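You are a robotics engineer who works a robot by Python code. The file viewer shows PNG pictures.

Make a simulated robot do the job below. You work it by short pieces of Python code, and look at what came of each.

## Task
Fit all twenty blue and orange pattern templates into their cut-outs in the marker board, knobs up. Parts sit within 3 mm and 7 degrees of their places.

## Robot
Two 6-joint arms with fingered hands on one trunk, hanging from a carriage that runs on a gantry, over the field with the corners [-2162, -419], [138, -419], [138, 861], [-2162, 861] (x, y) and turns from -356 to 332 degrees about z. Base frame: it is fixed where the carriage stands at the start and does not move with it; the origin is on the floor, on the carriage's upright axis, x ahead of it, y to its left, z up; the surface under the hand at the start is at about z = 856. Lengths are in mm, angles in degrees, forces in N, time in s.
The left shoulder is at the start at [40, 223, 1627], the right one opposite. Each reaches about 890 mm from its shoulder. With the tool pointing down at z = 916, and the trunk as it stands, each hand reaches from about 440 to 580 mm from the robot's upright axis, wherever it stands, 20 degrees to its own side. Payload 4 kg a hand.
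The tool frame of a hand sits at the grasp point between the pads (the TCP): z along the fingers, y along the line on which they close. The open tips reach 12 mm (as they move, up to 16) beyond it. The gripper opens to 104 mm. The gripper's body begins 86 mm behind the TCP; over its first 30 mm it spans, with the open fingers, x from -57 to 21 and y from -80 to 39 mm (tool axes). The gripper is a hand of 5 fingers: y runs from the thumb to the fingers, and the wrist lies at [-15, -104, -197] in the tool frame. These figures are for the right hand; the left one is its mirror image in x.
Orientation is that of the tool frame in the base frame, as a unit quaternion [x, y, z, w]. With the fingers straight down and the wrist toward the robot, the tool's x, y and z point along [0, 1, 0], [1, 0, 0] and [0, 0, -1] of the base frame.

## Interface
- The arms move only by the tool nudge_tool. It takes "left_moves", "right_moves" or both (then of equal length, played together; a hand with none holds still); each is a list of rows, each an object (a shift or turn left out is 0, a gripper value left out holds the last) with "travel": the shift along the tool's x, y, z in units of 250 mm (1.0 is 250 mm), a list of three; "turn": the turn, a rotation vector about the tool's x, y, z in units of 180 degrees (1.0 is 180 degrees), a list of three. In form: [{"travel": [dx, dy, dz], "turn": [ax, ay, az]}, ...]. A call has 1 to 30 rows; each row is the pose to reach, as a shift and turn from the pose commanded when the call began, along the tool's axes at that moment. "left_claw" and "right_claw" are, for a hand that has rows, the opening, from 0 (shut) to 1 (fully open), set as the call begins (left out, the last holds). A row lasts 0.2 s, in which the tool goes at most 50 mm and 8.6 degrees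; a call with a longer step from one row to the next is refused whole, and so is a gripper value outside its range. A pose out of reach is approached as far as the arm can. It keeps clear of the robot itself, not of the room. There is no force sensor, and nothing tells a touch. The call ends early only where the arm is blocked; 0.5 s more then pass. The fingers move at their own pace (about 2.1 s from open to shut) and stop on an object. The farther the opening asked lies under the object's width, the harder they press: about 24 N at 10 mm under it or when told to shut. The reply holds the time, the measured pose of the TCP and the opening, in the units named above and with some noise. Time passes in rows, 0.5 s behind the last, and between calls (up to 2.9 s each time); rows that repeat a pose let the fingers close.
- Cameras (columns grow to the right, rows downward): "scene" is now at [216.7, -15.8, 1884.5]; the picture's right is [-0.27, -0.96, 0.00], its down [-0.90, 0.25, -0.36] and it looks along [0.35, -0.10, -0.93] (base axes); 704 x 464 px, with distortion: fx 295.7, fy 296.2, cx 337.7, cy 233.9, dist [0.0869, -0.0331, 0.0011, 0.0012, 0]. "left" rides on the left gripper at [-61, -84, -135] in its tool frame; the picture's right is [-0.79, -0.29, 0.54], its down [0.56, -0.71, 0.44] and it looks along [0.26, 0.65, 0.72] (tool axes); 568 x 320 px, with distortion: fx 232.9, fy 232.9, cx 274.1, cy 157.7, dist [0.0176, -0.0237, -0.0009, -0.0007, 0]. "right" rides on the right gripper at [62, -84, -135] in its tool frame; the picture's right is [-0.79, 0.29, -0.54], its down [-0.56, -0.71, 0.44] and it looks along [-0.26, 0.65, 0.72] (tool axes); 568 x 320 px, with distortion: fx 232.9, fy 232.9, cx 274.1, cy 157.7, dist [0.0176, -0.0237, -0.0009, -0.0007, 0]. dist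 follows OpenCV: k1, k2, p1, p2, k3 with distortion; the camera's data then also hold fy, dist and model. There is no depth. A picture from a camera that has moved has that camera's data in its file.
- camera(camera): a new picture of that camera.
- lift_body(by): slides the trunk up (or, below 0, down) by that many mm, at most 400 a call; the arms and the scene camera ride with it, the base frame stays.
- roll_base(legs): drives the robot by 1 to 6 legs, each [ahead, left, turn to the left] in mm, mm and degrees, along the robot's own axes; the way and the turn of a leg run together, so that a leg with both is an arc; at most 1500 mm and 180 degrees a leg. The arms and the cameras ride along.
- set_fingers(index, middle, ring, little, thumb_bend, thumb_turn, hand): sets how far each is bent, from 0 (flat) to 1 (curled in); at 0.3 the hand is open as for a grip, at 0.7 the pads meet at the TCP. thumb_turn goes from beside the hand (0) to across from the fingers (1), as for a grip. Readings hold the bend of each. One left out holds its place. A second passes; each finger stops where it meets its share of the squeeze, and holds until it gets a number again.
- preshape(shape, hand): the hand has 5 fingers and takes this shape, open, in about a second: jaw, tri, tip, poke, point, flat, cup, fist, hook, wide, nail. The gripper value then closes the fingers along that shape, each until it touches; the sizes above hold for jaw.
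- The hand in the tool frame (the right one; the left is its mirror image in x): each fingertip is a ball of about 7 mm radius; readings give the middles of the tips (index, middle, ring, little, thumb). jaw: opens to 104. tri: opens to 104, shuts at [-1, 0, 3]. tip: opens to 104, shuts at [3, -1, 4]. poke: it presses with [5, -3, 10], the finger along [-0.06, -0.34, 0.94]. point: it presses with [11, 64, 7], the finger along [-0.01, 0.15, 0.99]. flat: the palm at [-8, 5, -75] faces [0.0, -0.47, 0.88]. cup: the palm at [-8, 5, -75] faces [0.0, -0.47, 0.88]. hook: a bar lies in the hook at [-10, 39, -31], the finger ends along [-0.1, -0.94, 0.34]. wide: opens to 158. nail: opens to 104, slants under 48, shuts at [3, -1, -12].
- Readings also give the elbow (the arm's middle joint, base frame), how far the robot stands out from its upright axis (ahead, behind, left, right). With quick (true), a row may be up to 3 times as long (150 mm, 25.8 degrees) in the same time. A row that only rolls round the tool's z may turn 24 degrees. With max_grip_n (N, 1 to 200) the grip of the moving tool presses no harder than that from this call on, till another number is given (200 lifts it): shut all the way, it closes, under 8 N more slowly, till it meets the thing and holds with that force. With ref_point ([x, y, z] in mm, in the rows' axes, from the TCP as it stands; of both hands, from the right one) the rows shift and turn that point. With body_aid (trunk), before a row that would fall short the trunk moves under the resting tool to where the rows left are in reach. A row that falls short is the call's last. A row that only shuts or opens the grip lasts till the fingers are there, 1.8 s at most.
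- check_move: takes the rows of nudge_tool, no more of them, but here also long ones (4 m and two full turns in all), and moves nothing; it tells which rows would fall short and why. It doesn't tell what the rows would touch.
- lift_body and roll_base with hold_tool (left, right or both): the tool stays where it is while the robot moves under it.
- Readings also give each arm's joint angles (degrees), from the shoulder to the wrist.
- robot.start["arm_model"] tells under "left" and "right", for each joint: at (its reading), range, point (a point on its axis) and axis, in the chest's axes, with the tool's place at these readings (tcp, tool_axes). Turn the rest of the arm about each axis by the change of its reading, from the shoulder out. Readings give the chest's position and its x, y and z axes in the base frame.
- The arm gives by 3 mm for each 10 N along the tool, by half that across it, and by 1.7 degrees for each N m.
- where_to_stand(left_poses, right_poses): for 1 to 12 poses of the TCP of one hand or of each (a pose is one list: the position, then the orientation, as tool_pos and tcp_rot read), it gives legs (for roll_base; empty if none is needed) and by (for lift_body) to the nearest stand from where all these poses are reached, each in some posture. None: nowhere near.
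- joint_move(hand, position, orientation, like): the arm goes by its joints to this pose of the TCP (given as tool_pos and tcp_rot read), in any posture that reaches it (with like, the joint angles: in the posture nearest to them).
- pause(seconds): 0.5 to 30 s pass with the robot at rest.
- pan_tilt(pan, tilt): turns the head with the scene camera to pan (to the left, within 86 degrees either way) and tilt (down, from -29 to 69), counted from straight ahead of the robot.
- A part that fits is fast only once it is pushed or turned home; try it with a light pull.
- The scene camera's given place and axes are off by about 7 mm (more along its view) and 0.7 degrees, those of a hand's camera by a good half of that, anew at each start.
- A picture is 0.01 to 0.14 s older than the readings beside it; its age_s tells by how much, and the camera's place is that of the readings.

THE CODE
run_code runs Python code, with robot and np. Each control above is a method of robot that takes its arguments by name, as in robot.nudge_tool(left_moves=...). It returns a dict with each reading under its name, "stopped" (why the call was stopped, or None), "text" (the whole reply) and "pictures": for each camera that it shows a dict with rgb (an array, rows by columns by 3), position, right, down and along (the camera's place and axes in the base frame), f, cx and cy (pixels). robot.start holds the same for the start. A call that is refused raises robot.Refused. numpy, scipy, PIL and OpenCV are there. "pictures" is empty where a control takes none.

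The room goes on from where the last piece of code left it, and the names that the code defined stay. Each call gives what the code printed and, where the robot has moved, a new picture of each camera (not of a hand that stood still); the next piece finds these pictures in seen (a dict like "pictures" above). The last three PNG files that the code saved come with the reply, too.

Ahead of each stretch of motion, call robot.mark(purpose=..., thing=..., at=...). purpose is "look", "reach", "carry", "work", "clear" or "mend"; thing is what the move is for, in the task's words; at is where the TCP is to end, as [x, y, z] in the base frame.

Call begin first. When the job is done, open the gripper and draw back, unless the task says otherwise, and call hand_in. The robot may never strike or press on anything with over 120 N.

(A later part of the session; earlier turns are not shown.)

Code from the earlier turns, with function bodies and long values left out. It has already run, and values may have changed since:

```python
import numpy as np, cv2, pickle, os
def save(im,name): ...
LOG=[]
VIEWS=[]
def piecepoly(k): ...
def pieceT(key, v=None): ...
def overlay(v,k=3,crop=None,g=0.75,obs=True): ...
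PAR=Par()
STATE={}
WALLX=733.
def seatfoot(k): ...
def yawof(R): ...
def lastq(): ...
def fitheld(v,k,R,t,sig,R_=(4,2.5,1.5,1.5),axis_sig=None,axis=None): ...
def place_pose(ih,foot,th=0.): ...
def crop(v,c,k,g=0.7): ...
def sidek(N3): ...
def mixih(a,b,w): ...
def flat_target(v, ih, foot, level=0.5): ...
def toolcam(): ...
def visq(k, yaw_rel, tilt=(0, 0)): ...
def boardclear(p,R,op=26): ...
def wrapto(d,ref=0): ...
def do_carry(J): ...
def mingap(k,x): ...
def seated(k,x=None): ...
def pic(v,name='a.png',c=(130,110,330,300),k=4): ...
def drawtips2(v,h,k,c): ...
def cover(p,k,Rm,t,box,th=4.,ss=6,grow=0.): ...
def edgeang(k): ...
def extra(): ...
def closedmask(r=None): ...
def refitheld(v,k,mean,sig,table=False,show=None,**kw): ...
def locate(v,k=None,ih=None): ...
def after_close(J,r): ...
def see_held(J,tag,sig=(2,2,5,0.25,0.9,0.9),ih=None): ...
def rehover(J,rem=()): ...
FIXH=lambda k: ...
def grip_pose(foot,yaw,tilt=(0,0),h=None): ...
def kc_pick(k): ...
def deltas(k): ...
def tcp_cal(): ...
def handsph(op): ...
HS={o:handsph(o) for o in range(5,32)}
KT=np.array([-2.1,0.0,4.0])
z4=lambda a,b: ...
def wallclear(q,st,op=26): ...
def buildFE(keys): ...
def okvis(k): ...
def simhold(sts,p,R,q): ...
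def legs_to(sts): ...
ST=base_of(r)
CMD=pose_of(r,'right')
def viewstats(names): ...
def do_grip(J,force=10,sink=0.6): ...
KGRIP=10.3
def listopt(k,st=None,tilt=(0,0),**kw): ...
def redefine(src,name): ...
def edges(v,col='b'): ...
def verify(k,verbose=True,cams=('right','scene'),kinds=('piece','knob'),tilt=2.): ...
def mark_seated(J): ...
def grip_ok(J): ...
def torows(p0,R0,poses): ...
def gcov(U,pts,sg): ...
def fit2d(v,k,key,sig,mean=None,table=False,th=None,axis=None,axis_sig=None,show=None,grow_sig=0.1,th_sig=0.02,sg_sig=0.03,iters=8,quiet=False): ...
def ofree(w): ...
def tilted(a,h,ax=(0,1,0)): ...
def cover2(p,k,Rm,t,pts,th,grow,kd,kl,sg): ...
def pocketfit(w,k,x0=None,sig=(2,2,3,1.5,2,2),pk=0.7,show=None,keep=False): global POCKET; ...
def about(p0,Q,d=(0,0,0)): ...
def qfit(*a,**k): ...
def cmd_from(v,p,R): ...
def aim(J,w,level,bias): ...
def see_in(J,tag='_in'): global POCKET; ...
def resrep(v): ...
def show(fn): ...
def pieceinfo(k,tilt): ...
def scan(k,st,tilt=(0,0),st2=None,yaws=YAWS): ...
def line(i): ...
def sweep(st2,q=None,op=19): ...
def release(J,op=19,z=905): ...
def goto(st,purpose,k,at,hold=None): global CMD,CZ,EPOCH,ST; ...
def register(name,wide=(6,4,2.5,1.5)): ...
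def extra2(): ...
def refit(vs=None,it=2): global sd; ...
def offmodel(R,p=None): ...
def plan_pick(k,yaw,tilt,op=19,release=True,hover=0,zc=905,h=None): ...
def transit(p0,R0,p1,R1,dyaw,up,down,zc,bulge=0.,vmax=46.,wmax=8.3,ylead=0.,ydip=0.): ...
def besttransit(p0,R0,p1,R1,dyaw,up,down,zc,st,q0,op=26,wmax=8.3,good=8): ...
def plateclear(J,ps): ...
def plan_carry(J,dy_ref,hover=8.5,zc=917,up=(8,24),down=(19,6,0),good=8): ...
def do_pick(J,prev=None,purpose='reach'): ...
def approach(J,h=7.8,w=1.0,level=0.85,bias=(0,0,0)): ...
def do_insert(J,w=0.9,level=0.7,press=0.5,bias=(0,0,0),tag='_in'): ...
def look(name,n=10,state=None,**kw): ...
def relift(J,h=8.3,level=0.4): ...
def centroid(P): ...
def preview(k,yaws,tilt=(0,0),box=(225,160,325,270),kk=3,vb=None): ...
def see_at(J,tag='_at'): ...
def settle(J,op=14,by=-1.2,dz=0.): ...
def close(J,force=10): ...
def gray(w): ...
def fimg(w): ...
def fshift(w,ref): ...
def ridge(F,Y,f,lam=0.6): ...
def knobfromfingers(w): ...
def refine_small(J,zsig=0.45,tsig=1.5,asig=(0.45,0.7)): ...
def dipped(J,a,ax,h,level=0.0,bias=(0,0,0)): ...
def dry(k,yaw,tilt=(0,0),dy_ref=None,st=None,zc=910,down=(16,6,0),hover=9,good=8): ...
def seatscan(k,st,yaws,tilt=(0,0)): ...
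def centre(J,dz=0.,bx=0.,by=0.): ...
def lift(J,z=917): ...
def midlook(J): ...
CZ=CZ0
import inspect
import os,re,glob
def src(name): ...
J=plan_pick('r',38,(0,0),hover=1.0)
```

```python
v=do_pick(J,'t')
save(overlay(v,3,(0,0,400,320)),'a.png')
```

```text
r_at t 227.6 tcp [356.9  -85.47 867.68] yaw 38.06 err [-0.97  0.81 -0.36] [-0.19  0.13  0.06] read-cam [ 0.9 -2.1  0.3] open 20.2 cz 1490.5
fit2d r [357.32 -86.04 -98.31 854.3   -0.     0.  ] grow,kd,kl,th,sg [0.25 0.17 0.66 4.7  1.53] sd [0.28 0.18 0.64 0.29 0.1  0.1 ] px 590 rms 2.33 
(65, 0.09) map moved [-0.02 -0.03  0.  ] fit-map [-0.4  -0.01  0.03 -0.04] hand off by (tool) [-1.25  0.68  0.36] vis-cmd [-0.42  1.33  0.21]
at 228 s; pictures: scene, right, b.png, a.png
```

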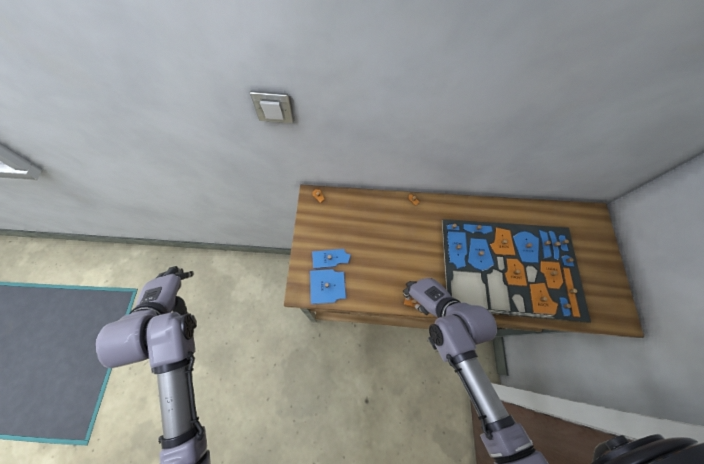

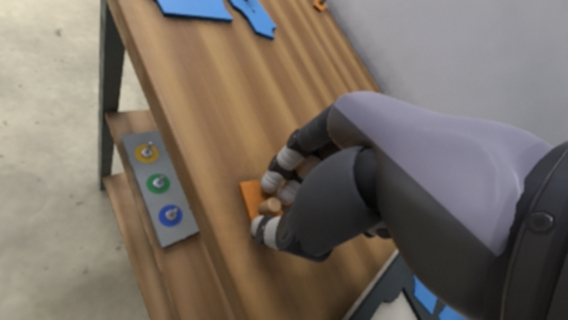

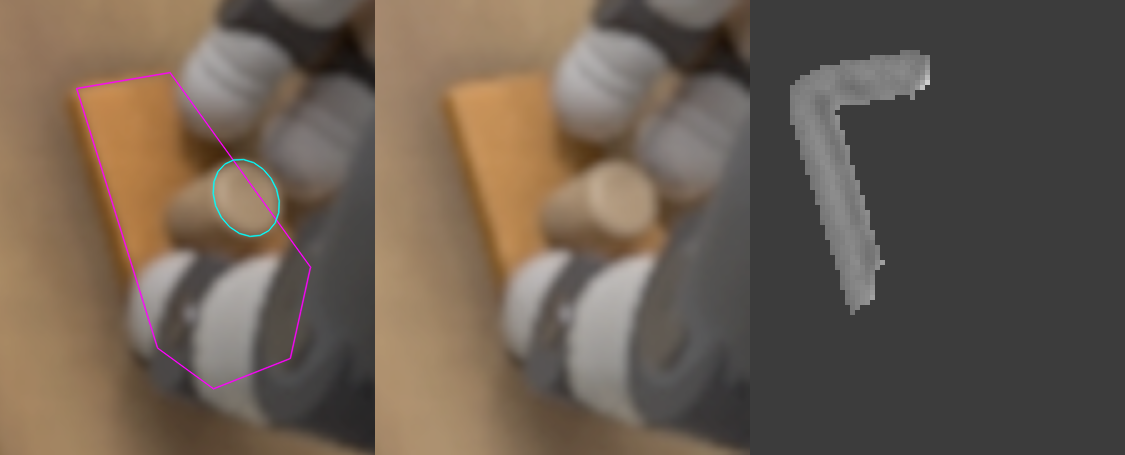

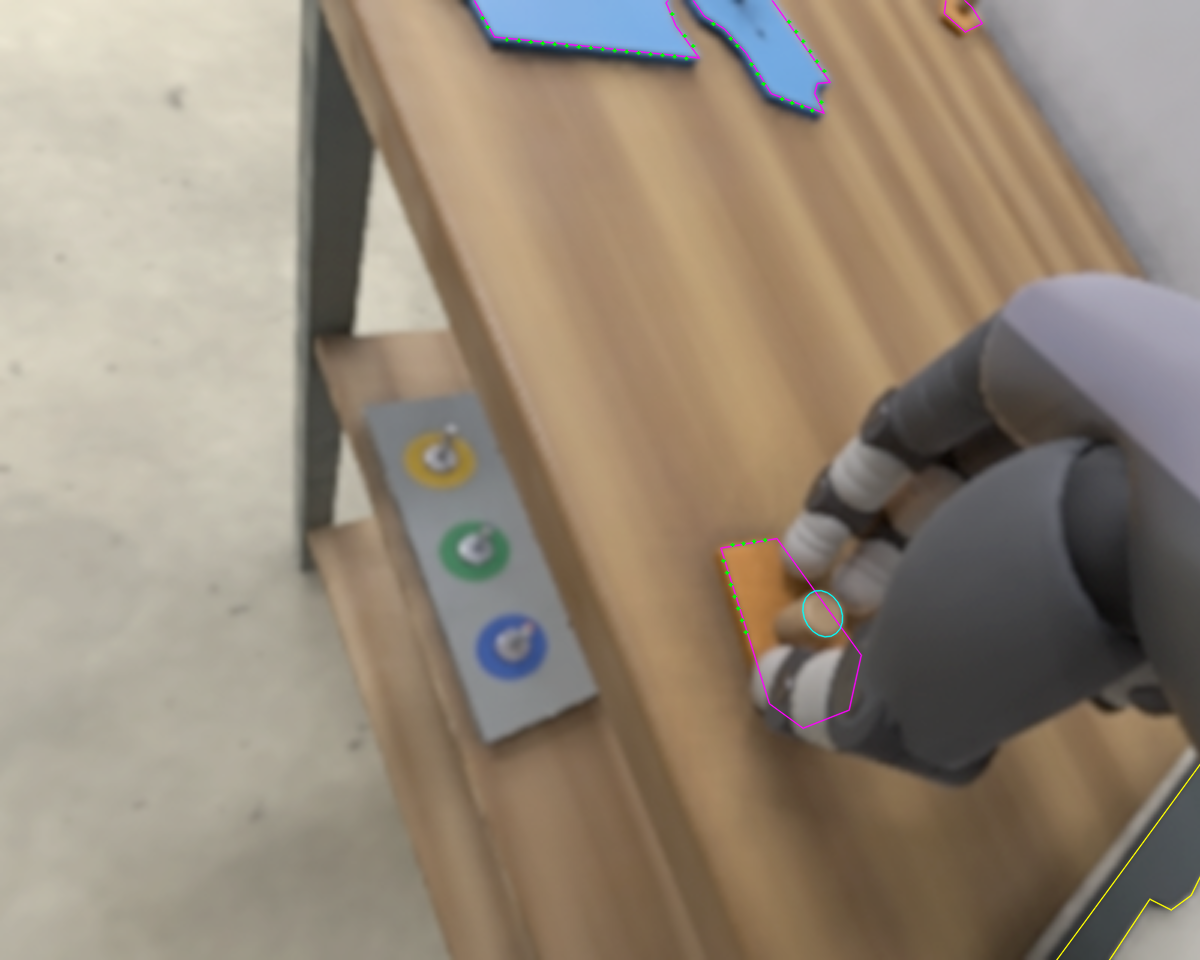

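```python
centre(J,dz=-0.2); v=close(J); grip_ok(J); plan_carry(J,98,hover=9,zc=912)
```

```text
centre [-1.3   0.57  0.16]
tips [[6.3, 6.9, 4.0], [-10.1, 8.6, 3.3], [0.1, -12.8, 2.7]] open 3.3
r_grip t 229.3 tcp [356.78 -84.55 868.81] yaw 38.00 err [0.21 1.17 0.61] [-0.22  0.06 -0.  ] read-cam [ 0.6 -1.1  1.1] open 3.3 cz 1490.5
located (55, 0.12)
fit2d r [356.97 -87.21 -96.26 854.36   0.07  -0.12] grow,kd,kl,th,sg [0.31 0.38 0.57 4.7  1.54] sd [0.21 0.15 0.62 0.2  0.66 0.67] px 858 rms 2.05 
   foot [-2.85 -1.41 14.99] axis@tips [-2.88 -1.48] tilt(x,y) [-0.13 -0.36] spin -135.68
   shift on closing [-0.76 -1.18] spin 2.1 vis-cmd [-0.22  1.69  1.13]
r dyaw 96.3 to yaw 134 {'score': 16.7, 'm': 16.7, 'w': 43.3, 'dq': 13.4, 'n': 18, 'b': (0, 0)} knobs at seat 31.1 plate 42.2
at 229 s; pictures: scene, right, b.png
```

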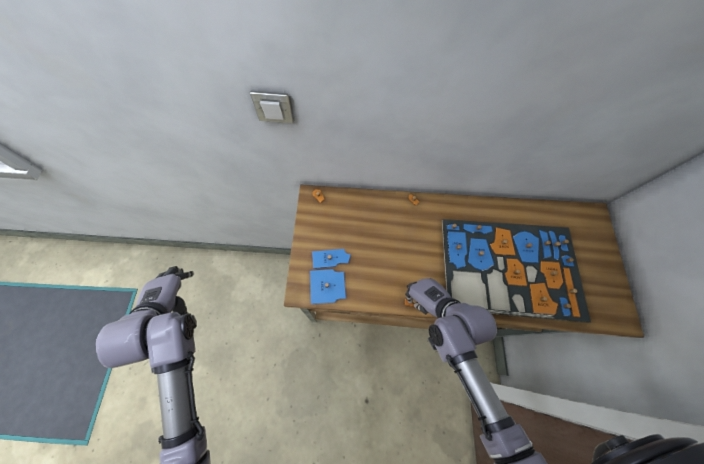

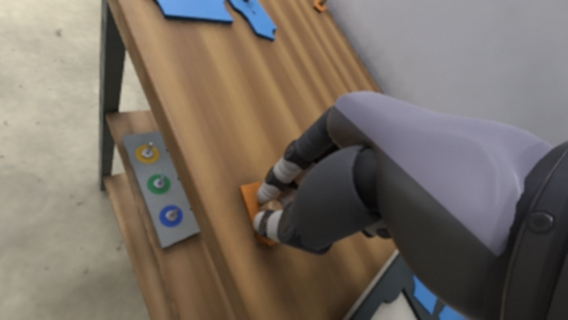

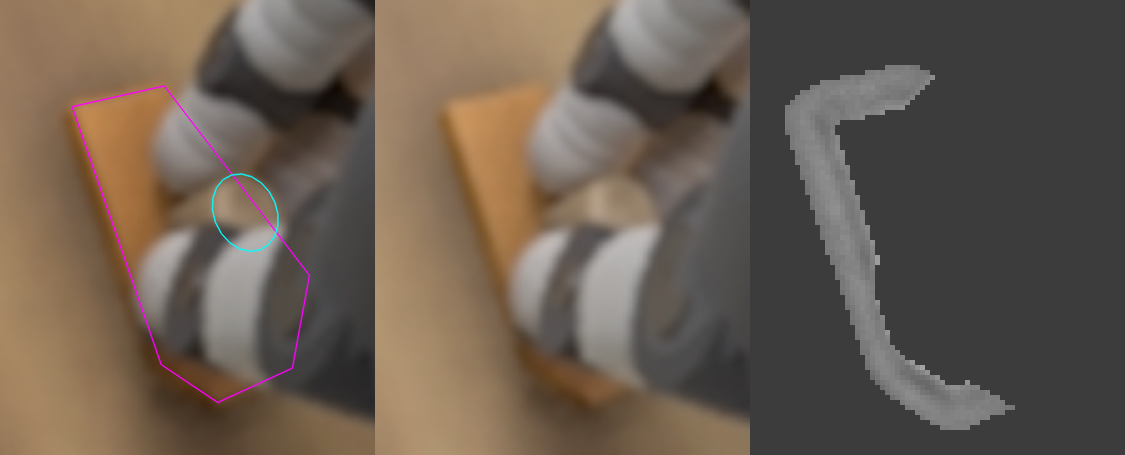

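```python
v=do_carry(J); rehover(J); refine_small(J)
save(overlay(v,3,(100,60,400,320)),'a.png')
```

```text
tips [[6.3, 6.9, 4.0], [-10.1, 8.6, 3.3], [0.1, -10.3, 3.1]]
r_hov t 233.4 tcp [ 378.87 -389.45  884.15] yaw 134.28 err [-0.85  0.28  1.15] [0.01 0.02 0.02] read-cam [ 0.7 -0.3  0.8] open 3.1 cz 1490.5
located (227, 0.26)
fit2d r [ 379.81 -386.86   -2.18  869.04    0.45    0.38] grow,kd,kl,th,sg [0.26 0.49 0.85 4.7  1.55] sd [0.13 0.32 0.82 0.24 0.87 0.84] px 900 rms 1.32 
   foot [-2.81 -0.59 15.  ] axis@tips [-2.8 -0.7] tilt(x,y) [ 0.06 -0.53] spin -133.57
   was foot [-2.85 -1.41 14.99] axis@tips [-2.88 -1.48] tilt(x,y) [-0.13 -0.36] spin -135.68
   off seat: xy [0.12 0.19] spin -2.18 height 8.53 tilt [0.5 0.4] | vis-cmd [-2.32  1.33  1.04]
   off seat: xy [0.11 0.14] spin -2.17 height 8.51 tilt [0.5 0.4] mad 0.18 zs-zb [1.70164015]
fit2d r [ 379.77 -386.75   -2.43  868.93    0.74   -0.13] grow,kd,kl,th,sg [0.28 0.52 0.85 4.7  1.55] sd [0.13 0.33 0.93 0.39 1.31 1.16] px 884 rms 1.31 
   foot [-2.88 -0.46 15.09] axis@tips [-2.76 -0.54] tilt(x,y) [ 0.61 -0.39] spin -133.30
   fingers say [-2.67  0.05] | off seat: xy [0.07 0.29] spin -2.43 height 8.42 tilt [ 0.7 -0.1]
at 233 s; pictures: scene, right, b.png, a.png
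```

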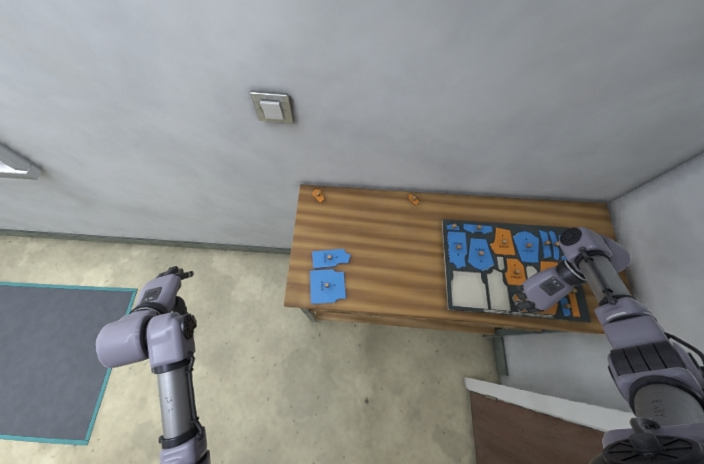

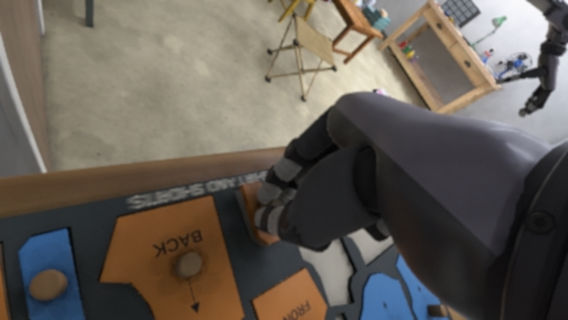

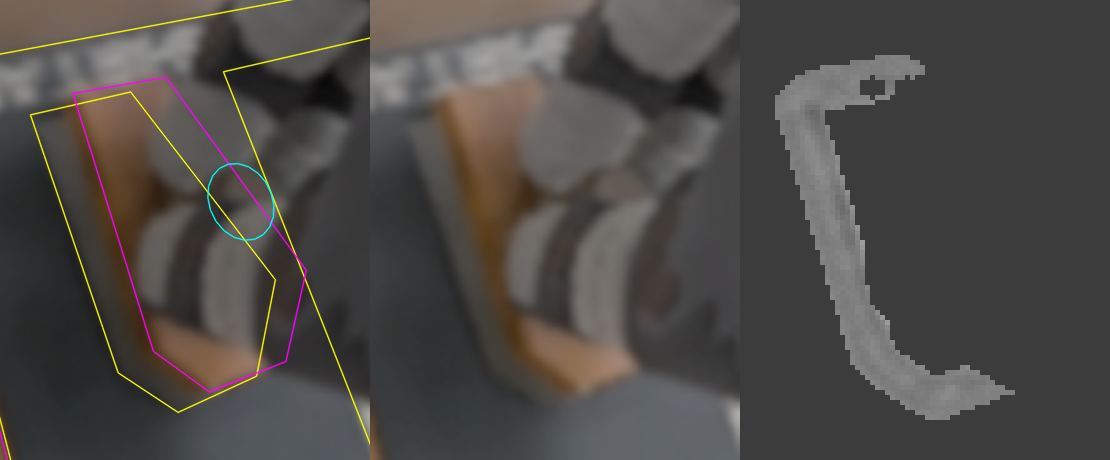

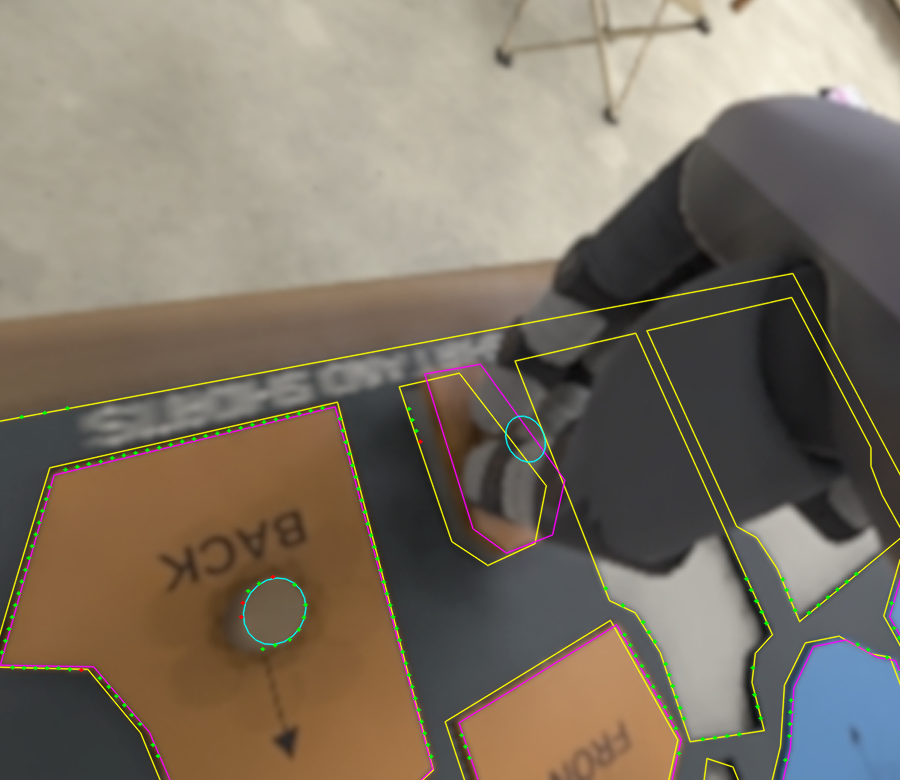

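```python
v=do_insert(J,w=0.9,level=0.5,press=0.4,bias=(-0.1,0.1,0))
save(overlay(v,3,(100,60,400,320)),'a.png')
```

```text
correction [-0.17 -0.12 -8.42] [-0.34  0.02  2.2 ]
tips [[6.3, 6.9, 4.0], [-10.1, 8.6, 3.3], [0.1, -10.3, 3.1]]
r_in t 234.6 tcp [ 378.5  -389.09  876.19] yaw 136.38 err [-1.05  0.76  2.01] [-0.13 -0.03 -0.08] read-cam [ 1.2 -0.7 -0.5] open 3.6 cz 1490.5
(241, 0.15) hand over target [-0.02  0.23 -0.23]
r_in r xy [-0.12  0.35] spin -0.14 top 1.98 tilt [-0.4  0.5] corners 1.7..2.3 gap 0.74 sd [0.1 0.3 0.8 0.4 1.3 1.2] grow 0.34 rms 1.23 
   foot [-2.91 -0.49 14.57] axis@tips [-2.96 -0.57] tilt(x,y) [-0.24 -0.43] spin -133.56
at 235 s; pictures: scene, right, b.png, a.png
```

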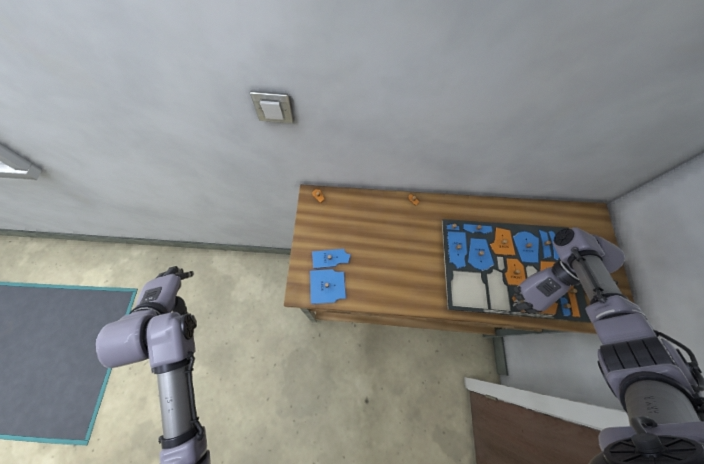

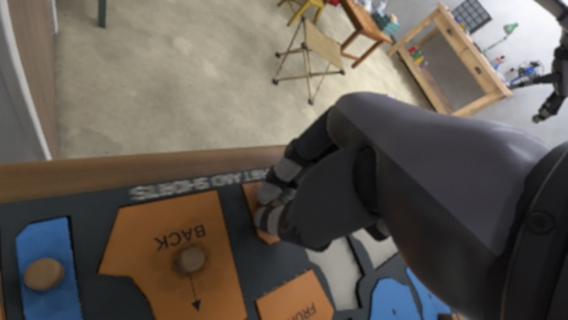

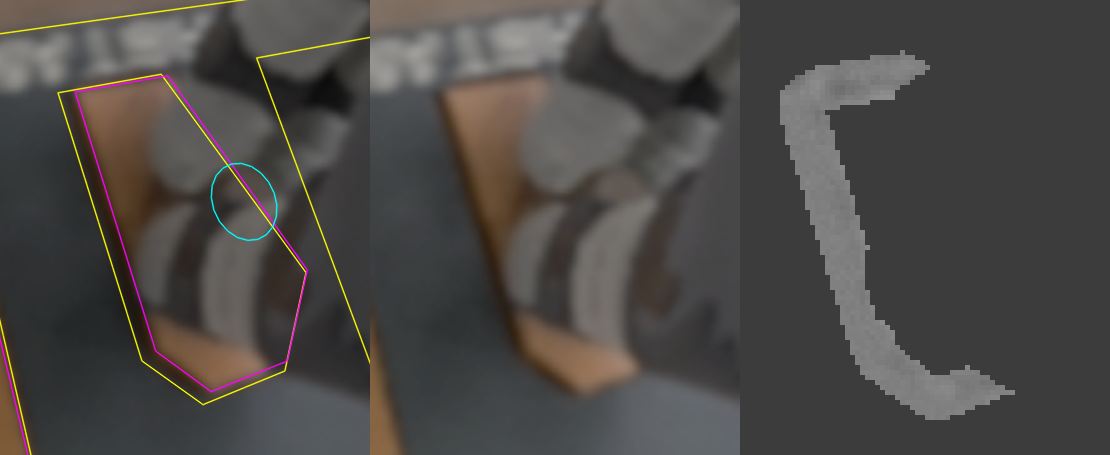

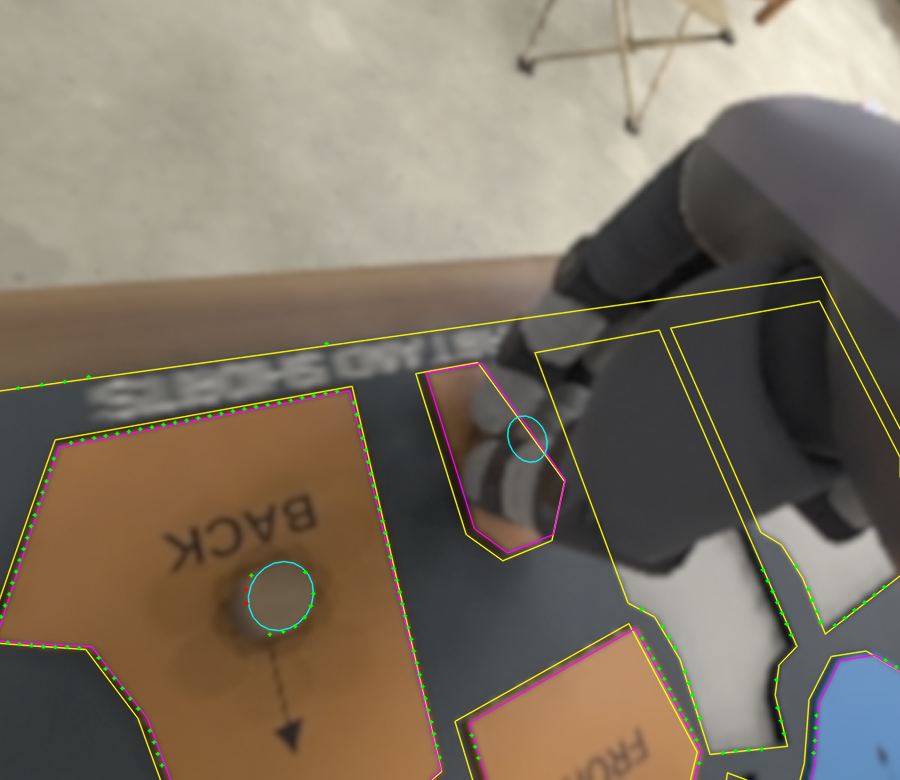

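```python
mark_seated(J)
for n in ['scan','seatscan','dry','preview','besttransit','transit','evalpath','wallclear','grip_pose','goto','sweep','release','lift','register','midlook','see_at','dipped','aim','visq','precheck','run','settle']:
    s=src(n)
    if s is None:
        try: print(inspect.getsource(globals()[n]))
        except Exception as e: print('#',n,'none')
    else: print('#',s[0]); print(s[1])
```

```text
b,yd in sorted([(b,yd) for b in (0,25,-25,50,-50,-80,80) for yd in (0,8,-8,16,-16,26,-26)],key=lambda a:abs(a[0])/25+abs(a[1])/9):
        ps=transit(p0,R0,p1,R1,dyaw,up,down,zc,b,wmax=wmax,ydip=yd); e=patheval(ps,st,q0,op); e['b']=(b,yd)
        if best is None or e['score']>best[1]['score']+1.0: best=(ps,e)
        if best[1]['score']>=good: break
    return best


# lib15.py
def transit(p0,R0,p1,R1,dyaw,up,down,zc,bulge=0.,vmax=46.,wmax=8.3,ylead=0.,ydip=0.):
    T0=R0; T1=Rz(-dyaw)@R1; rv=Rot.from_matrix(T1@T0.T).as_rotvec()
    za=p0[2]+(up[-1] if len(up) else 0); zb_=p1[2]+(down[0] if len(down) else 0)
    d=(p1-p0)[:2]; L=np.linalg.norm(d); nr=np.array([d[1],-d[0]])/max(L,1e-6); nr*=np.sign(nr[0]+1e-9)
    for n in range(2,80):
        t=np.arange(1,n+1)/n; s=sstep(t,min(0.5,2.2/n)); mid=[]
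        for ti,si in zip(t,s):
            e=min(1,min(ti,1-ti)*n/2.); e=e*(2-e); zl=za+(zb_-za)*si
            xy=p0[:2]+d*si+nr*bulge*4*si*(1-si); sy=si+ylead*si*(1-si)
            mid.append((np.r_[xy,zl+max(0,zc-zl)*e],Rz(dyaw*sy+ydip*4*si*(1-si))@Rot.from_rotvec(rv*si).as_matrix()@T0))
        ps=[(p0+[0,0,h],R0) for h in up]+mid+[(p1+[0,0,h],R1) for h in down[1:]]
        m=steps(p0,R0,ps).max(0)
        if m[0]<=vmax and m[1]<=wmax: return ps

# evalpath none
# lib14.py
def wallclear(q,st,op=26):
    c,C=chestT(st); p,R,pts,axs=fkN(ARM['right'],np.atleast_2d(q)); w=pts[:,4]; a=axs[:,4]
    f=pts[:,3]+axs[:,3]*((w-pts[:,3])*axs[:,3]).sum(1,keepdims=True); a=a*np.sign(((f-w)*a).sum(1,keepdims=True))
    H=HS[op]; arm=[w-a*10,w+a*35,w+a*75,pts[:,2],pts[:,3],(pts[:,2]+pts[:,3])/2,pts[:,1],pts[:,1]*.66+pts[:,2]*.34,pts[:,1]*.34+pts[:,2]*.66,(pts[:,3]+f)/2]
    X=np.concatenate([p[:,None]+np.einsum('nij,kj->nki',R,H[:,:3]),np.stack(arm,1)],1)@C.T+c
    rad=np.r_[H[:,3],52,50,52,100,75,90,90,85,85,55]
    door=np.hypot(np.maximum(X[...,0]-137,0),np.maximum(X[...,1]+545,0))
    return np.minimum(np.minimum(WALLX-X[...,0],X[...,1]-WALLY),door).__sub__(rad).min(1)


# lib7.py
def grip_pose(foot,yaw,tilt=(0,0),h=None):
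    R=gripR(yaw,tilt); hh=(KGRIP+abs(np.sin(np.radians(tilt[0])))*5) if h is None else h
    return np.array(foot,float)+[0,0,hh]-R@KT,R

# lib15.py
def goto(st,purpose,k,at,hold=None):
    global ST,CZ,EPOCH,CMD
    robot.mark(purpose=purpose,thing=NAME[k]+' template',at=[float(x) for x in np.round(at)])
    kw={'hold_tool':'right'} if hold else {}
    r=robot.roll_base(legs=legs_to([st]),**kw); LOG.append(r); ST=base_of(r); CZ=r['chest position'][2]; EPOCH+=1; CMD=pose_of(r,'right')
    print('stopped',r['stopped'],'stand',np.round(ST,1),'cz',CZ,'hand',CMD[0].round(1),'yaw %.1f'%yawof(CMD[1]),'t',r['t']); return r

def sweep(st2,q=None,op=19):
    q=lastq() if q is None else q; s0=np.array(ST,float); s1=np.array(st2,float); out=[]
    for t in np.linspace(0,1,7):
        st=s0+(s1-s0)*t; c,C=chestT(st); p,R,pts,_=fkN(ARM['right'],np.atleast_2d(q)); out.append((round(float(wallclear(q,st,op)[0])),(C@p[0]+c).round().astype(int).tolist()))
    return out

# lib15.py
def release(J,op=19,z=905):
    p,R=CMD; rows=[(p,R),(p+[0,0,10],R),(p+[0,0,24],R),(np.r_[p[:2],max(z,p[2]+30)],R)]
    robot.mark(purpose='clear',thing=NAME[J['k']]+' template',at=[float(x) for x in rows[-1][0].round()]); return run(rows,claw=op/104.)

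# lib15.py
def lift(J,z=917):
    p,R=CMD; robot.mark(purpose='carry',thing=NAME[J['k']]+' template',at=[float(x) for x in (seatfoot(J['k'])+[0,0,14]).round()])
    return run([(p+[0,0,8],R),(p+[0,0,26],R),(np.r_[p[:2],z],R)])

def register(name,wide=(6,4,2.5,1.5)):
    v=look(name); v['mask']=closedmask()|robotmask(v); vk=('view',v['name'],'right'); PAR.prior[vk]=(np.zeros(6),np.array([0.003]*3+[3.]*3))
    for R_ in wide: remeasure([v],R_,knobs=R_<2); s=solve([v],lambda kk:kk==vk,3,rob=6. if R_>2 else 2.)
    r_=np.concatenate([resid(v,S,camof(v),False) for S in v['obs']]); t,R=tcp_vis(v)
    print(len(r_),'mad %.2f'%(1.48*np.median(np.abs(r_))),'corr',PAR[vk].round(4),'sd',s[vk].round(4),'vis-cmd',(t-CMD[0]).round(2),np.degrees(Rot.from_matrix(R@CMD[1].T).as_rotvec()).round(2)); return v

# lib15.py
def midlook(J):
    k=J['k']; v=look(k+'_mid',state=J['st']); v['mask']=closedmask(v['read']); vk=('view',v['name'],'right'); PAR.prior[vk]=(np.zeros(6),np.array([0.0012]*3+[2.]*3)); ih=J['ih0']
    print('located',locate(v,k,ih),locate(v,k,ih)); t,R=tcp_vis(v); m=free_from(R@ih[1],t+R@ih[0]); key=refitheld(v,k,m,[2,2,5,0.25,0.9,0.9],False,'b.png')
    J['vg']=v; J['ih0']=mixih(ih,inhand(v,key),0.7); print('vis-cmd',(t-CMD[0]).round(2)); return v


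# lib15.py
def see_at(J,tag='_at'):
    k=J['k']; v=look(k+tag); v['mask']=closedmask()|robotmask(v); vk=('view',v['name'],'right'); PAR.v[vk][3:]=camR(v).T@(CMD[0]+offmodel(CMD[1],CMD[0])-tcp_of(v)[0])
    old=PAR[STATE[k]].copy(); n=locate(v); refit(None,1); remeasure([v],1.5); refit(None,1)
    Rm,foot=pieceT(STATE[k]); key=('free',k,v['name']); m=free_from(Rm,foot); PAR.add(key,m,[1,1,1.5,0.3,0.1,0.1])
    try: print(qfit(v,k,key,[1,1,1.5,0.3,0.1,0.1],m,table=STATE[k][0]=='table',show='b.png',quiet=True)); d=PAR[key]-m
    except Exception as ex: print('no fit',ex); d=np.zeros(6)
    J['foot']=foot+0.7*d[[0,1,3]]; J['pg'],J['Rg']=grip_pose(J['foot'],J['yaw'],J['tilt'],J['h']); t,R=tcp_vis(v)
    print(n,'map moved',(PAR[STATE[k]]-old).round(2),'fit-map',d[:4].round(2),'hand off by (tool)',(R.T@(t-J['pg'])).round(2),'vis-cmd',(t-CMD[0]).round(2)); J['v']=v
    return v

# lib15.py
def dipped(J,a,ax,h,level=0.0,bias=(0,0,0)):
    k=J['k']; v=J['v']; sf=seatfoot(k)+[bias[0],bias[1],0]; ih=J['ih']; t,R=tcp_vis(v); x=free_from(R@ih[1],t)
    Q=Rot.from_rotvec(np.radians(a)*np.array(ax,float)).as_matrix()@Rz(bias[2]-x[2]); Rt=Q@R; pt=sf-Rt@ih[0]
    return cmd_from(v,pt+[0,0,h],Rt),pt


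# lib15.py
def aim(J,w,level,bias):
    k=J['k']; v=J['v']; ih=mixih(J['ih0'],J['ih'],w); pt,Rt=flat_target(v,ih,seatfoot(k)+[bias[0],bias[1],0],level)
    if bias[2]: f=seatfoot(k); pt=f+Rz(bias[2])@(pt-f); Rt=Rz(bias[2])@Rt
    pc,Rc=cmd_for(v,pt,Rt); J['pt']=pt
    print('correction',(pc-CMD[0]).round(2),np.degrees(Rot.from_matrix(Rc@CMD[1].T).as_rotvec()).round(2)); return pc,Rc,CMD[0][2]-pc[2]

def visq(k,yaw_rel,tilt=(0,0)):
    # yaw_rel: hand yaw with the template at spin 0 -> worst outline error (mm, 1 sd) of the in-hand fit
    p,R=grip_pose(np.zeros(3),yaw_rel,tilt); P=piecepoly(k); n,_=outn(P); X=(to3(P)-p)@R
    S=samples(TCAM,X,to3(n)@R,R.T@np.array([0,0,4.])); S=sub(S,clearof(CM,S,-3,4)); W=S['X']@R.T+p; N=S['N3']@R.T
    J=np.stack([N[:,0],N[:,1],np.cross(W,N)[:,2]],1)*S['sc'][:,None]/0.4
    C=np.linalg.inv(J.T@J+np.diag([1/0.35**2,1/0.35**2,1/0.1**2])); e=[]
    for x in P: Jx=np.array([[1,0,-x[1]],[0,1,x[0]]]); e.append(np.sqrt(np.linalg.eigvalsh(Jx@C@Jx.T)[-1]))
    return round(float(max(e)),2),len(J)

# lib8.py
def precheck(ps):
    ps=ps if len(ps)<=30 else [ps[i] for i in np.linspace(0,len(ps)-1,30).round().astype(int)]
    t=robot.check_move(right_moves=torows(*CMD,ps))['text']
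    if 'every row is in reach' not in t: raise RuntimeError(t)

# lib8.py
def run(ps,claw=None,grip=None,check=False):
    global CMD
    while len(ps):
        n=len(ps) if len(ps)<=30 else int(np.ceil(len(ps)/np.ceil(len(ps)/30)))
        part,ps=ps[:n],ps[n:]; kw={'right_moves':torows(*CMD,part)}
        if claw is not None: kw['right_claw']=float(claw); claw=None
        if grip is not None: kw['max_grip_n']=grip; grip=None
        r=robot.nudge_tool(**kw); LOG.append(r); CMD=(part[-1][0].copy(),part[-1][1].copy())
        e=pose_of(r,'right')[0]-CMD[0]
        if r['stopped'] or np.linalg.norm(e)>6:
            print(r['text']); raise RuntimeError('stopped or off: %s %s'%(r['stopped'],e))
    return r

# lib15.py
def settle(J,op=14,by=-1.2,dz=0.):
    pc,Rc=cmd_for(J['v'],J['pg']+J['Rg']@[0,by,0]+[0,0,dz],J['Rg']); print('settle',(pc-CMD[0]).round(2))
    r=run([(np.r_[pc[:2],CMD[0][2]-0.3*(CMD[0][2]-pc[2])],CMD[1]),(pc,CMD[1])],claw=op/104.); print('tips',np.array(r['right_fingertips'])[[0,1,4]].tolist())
at 235 s; pictures: none, as the robot has not moved
```

```python
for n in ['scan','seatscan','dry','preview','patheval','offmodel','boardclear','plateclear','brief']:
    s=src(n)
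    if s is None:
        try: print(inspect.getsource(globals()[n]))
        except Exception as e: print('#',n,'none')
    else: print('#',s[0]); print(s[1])
print(KT,KGRIP,ST,CZ,lastq().round(0))
for k in 'kmqp': print(k,PAR[STATE[k]].round(1),seatfoot(k).round(1),np.ptp(piecepoly(k),axis=0).round(1))
print(piecepoly('k').round(1)); print(piecepoly('m').round(1))
```

```text
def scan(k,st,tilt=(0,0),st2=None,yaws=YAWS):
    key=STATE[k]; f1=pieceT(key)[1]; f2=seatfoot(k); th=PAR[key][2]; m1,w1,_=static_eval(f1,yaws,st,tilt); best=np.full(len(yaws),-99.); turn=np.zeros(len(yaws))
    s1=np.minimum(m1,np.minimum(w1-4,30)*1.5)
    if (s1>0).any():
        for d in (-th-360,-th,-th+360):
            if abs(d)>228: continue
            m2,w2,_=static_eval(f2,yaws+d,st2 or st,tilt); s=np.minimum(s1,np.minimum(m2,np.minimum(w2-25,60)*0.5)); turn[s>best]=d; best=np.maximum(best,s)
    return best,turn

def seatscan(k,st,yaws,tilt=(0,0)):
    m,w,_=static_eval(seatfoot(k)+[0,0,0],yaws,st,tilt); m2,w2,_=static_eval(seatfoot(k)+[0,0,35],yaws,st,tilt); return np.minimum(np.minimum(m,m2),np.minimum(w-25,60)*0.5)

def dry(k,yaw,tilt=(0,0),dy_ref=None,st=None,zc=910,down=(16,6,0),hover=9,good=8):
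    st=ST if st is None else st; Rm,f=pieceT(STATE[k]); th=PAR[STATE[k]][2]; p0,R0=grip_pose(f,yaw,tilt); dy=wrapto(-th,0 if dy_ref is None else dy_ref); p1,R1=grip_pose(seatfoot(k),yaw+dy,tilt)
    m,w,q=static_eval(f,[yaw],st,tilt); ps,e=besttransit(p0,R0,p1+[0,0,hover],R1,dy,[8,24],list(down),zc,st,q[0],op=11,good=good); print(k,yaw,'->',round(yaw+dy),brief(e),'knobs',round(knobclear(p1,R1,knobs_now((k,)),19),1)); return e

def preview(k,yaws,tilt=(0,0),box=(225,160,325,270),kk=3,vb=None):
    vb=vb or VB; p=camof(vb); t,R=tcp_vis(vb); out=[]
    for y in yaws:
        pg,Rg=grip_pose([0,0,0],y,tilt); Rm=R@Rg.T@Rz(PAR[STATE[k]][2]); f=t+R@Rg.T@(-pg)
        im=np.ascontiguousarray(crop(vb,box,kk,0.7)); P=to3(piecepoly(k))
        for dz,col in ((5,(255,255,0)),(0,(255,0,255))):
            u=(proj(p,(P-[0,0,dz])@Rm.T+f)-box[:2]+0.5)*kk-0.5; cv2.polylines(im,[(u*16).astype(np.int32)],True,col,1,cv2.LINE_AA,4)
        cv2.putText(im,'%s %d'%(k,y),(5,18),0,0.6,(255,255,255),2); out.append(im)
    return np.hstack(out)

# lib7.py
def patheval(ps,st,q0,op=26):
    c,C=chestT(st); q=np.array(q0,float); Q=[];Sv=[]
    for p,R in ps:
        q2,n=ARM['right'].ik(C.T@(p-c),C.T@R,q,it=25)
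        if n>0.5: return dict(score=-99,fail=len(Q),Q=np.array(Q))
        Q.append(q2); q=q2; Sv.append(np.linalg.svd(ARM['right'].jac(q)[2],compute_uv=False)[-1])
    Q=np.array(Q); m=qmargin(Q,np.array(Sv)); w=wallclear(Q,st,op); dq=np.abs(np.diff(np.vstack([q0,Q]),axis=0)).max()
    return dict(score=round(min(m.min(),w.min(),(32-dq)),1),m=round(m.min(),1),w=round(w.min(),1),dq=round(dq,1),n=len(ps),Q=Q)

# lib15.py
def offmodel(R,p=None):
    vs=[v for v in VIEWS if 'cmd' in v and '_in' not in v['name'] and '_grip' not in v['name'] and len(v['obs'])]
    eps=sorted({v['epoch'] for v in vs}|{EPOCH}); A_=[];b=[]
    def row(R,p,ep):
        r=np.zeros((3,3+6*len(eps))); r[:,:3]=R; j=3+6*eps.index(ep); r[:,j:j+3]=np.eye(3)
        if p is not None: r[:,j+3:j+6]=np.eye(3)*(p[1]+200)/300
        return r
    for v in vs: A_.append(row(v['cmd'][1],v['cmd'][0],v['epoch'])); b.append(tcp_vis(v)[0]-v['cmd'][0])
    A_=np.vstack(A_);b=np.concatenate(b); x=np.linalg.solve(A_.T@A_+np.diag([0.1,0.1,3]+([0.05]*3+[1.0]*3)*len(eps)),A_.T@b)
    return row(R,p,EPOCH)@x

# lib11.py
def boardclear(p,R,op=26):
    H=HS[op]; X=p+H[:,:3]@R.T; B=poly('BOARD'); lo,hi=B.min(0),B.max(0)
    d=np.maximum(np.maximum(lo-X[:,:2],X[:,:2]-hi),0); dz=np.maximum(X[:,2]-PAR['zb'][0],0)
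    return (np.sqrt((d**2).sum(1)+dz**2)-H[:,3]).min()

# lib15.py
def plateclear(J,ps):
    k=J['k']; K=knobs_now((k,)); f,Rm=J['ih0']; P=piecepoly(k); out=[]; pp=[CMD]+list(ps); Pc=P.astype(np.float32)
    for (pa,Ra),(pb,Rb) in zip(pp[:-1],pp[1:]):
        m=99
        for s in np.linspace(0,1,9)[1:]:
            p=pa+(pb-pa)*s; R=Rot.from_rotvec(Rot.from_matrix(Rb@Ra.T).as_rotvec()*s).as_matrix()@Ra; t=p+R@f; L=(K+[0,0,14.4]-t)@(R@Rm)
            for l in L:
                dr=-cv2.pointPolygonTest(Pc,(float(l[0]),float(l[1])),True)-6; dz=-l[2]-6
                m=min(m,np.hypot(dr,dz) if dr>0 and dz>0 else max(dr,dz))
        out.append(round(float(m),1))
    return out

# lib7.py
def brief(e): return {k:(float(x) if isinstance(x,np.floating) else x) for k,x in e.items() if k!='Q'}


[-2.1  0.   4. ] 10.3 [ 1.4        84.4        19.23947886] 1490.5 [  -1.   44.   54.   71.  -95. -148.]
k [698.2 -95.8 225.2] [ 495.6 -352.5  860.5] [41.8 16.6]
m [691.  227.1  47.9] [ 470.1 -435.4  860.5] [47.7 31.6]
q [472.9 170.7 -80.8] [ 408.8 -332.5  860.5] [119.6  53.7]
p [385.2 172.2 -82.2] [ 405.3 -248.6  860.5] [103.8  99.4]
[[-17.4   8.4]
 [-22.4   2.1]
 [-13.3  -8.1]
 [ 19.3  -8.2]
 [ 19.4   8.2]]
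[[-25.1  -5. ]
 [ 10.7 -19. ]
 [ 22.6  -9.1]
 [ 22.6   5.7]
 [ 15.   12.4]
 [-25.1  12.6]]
at 235 s; pictures: none, as the robot has not moved
```

```python
print(HS.keys(), HS[19].shape)
def handclear(k,yaw,tilt,op=19):
    f=pieceT(STATE[k])[1]; p,R=grip_pose(f,yaw,tilt); H=HS[op]; X=p+H[:,:3]@R.T
    return (WALLX-X[:,0]-H[:,3]).min(), (X[:,2]-H[:,3]-(f[2]-5)).min(), (X[:,2]-H[:,3]-f[2]).min()
for k in 'km':
    print(k)
    for tilt in [(0,0),(8,0),(12,0),(16,0),(0,10),(0,-10),(0,20),(0,-20),(8,8),(8,-8),(12,8),(12,-8)]:
        print(tilt,[ (y,round(handclear(k,y,tilt)[0])) for y in range(-130,40,15)], 'tab',np.round(handclear(k,0,tilt)[1:],1))
print([ (v['name'],np.degrees(np.arccos(-v['cmd'][1][2,2])).round(0)) for v in VIEWS if 'cmd' in v and v['name'].endswith('_grip')])
```

```text
dict_keys([5, 6, 7, 8, 9, 10, 11, 12, 13, 14, 15, 16, 17, 18, 19, 20, 21, 22, 23, 24, 25, 26, 27, 28, 29, 30, 31]) (46, 4)
k
(0, 0) [(-130, -92), (-115, -83), (-100, -67), (-85, -46), (-70, -21), (-55, -8), (-40, -13), (-25, -17), (-10, -17), (5, -18), (20, -18), (35, -23)] tab [5.6 0.6]
(8, 0) [(-130, -77), (-115, -65), (-100, -47), (-85, -26), (-70, -2), (-55, -4), (-40, -10), (-25, -15), (-10, -16), (5, -19), (20, -20), (35, -29)] tab [5.6 0.6]
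(12, 0) [(-130, -69), (-115, -55), (-100, -37), (-85, -16), (-70, 7), (-55, -2), (-40, -9), (-25, -14), (-10, -16), (5, -19), (20, -21), (35, -32)] tab [5.7 0.7]
(16, 0) [(-130, -61), (-115, -46), (-100, -27), (-85, -5), (-70, 10), (-55, 0), (-40, -7), (-25, -13), (-10, -15), (5, -19), (20, -23), (35, -35)] tab [5.8 0.8]
(0, 10) [(-130, -76), (-115, -72), (-100, -62), (-85, -48), (-70, -29), (-55, -13), (-40, -18), (-25, -22), (-10, -22), (5, -24), (20, -29), (35, -35)] tab [5.3 0.3]
(0, -10) [(-130, -107), (-115, -92), (-100, -71), (-85, -44), (-70, -13), (-55, -4), (-40, -8), (-25, -11), (-10, -11), (5, -12), (20, -12), (35, -11)] tab [ 2.9 -2.1]
(0, 20) [(-130, -58), (-115, -61), (-100, -58), (-85, -50), (-70, -39), (-55, -24), (-40, -29), (-25, -34), (-10, -35), (5, -34), (20, -41), (35, -45)] tab [ 2.3 -2.7]
(0, -20) [(-130, -120), (-115, -101), (-100, -74), (-85, -42), (-70, -6), (-55, 1), (-40, -3), (-25, -4), (-10, -3), (5, -4), (20, -5), (35, -3)] tab [ 0.6 -4.4]
(8, 8) [(-130, -63), (-115, -55), (-100, -42), (-85, -26), (-70, -7), (-55, -7), (-40, -14), (-25, -19), (-10, -21), (5, -23), (20, -30), (35, -39)] tab [ 4.8 -0.2]
(8, -8) [(-130, -90), (-115, -74), (-100, -52), (-85, -26), (-70, 3), (-55, 0), (-40, -6), (-25, -10), (-10, -11), (5, -14), (20, -15), (35, -20)] tab [ 3.5 -1.5]
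(12, 8) [(-130, -54), (-115, -45), (-100, -31), (-85, -15), (-70, 3), (-55, -5), (-40, -13), (-25, -18), (-10, -20), (5, -23), (20, -32), (35, -41)] tab [ 4.3 -0.7]
(12, -8) [(-130, -83), (-115, -66), (-100, -43), (-85, -17), (-70, 10), (-55, 2), (-40, -4), (-25, -8), (-10, -11), (5, -14), (20, -16), (35, -23)] tab [ 3.6 -1.4]
m
(0, 0) [(-130, -85), (-115, -76), (-100, -60), (-85, -39), (-70, -14), (-55, 0), (-40, -6), (-25, -10), (-10, -10), (5, -11), (20, -11), (35, -16)] tab [5.6 0.6]
(8, 0) [(-130, -70), (-115, -58), (-100, -40), (-85, -19), (-70, 5), (-55, 4), (-40, -3), (-25, -7), (-10, -9), (5, -12), (20, -13), (35, -22)] tab [5.6 0.6]
(12, 0) [(-130, -62), (-115, -48), (-100, -30), (-85, -8), (-70, 15), (-55, 6), (-40, -2), (-25, -6), (-10, -9), (5, -12), (20, -14), (35, -25)] tab [5.7 0.7]
(16, 0) [(-130, -54), (-115, -39), (-100, -20), (-85, 2), (-70, 17), (-55, 8), (-40, 0), (-25, -5), (-10, -8), (5, -12), (20, -16), (35, -28)] tab [5.8 0.8]
(0, 10) [(-130, -69), (-115, -65), (-100, -55), (-85, -41), (-70, -22), (-55, -6), (-40, -11), (-25, -14), (-10, -15), (5, -16), (20, -22), (35, -28)] tab [5.3 0.3]
(0, -10) [(-130, -100), (-115, -85), (-100, -64), (-85, -37), (-70, -6), (-55, 3), (-40, -1), (-25, -4), (-10, -3), (5, -5), (20, -5), (35, -4)] tab [ 2.9 -2.1]
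(0, 20) [(-130, -51), (-115, -53), (-100, -51), (-85, -43), (-70, -32), (-55, -17), (-40, -22), (-25, -27), (-10, -28), (5, -27), (20, -34), (35, -38)] tab [ 2.3 -2.7]
(0, -20) [(-130, -112), (-115, -94), (-100, -67), (-85, -35), (-70, 1), (-55, 8), (-40, 4), (-25, 3), (-10, 4), (5, 3), (20, 2), (35, 4)] tab [ 0.6 -4.4]
(8, 8) [(-130, -56), (-115, -48), (-100, -35), (-85, -19), (-70, 0), (-55, 0), (-40, -7), (-25, -12), (-10, -13), (5, -16), (20, -23), (35, -31)] tab [ 4.8 -0.2]
(8, -8) [(-130, -83), (-115, -67), (-100, -45), (-85, -19), (-70, 10), (-55, 7), (-40, 1), (-25, -3), (-10, -4), (5, -6), (20, -8), (35, -13)] tab [ 3.5 -1.5]
(12, 8) [(-130, -47), (-115, -38), (-100, -24), (-85, -8), (-70, 10), (-55, 2), (-40, -6), (-25, -11), (-10, -13), (5, -16), (20, -25), (35, -34)] tab [ 4.3 -0.7]
(12, -8) [(-130, -76), (-115, -58), (-100, -36), (-85, -9), (-70, 17), (-55, 9), (-40, 3), (-25, -1), (-10, -3), (5, -7), (20, -9), (35, -16)] tab [ 3.6 -1.4]
[('i_grip', np.float64(7.0)), ('n_grip', np.float64(0.0)), ('b_grip', np.float64(0.0)), ('d_grip', np.float64(0.0)), ('l_grip', np.float64(0.0)), ('g_grip', np.float64(0.0)), ('o_grip', np.float64(0.0)), ('s_grip', np.float64(0.0)), ('e_grip', np.float64(0.0)), ('f_grip', np.float64(0.0)), ('c_grip', np.float64(0.0)), ('a_grip', np.float64(0.0)), ('j_grip', np.float64(0.0)), ('t_grip', np.float64(0.0)), ('r_grip', np.float64(0.0))]
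at 235 s; pictures: none, as the robot has not moved
```

```python
s=src('static_eval'); print(s[1] if s else None)
s=src('qmargin'); print(s[1] if s else None)
import itertools,time
t0=time.time(); res={}
for x,y,h in itertools.product((0,40,80,120,160),(0,40,80,120,160,200,240),(10,20,30,40)):
    st=(x,y,h)
    a,ta=scan('k',st,(14,0),yaws=np.array([-72.])); b,tb=scan('m',st,(12,0),yaws=np.array([-70.]))
    res[st]=(a[0],ta[0],b[0],tb[0])
print(time.time()-t0)
for st,r in sorted(res.items(),key=lambda a:-a[1][0])[:25]: print('k',st,np.round(r,0))
for st,r in sorted(res.items(),key=lambda a:-min(a[1][0],a[1][2]))[:10]: print('km',st,np.round(r,0))
for st,r in sorted(res.items(),key=lambda a:-a[1][2])[:15]: print('m',st,np.round(r,0))
```

```text
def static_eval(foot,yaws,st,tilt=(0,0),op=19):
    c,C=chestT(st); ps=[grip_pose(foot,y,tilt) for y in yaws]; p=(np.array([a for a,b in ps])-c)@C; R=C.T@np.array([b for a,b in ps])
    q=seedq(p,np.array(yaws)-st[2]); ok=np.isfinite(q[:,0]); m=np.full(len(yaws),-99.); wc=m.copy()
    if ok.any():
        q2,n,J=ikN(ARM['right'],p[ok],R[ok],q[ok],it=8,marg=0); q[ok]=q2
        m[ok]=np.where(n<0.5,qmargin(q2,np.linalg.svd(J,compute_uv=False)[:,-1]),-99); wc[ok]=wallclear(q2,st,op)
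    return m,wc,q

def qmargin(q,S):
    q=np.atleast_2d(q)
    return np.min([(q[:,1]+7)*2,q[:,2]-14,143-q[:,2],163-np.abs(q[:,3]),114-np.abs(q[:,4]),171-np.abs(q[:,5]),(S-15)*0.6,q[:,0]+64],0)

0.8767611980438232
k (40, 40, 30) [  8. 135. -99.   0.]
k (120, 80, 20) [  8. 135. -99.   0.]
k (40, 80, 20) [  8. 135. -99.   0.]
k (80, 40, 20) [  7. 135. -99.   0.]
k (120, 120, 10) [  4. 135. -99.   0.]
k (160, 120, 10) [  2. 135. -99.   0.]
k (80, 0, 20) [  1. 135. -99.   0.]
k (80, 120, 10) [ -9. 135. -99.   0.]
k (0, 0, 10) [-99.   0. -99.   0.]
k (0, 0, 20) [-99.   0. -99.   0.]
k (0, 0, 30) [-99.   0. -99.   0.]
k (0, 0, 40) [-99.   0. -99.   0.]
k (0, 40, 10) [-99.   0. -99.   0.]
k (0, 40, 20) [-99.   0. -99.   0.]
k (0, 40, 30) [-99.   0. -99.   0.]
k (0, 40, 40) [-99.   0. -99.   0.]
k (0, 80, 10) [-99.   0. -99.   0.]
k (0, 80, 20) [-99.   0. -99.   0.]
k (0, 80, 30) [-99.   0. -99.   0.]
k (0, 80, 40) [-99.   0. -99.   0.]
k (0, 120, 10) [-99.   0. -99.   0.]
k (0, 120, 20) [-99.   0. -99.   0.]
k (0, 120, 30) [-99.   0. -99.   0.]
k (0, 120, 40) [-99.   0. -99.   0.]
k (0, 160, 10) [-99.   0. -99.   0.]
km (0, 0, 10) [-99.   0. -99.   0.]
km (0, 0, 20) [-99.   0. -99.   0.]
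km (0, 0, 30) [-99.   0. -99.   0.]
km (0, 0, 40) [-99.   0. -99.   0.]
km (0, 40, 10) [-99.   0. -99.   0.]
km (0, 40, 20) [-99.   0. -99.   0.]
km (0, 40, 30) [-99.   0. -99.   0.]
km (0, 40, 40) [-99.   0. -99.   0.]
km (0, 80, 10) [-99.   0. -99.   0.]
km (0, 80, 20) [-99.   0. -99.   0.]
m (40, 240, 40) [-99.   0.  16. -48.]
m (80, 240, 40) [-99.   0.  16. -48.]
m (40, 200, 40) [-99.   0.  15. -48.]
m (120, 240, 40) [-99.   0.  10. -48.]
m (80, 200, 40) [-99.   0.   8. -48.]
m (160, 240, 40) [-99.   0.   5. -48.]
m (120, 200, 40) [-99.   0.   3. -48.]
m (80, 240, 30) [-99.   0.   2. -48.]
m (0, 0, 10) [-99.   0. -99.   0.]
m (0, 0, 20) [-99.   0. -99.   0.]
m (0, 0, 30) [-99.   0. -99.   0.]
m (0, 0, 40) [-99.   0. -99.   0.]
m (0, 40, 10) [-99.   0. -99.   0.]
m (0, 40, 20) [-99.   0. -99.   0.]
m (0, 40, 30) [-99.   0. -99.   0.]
at 235 s; pictures: none, as the robot has not moved
```

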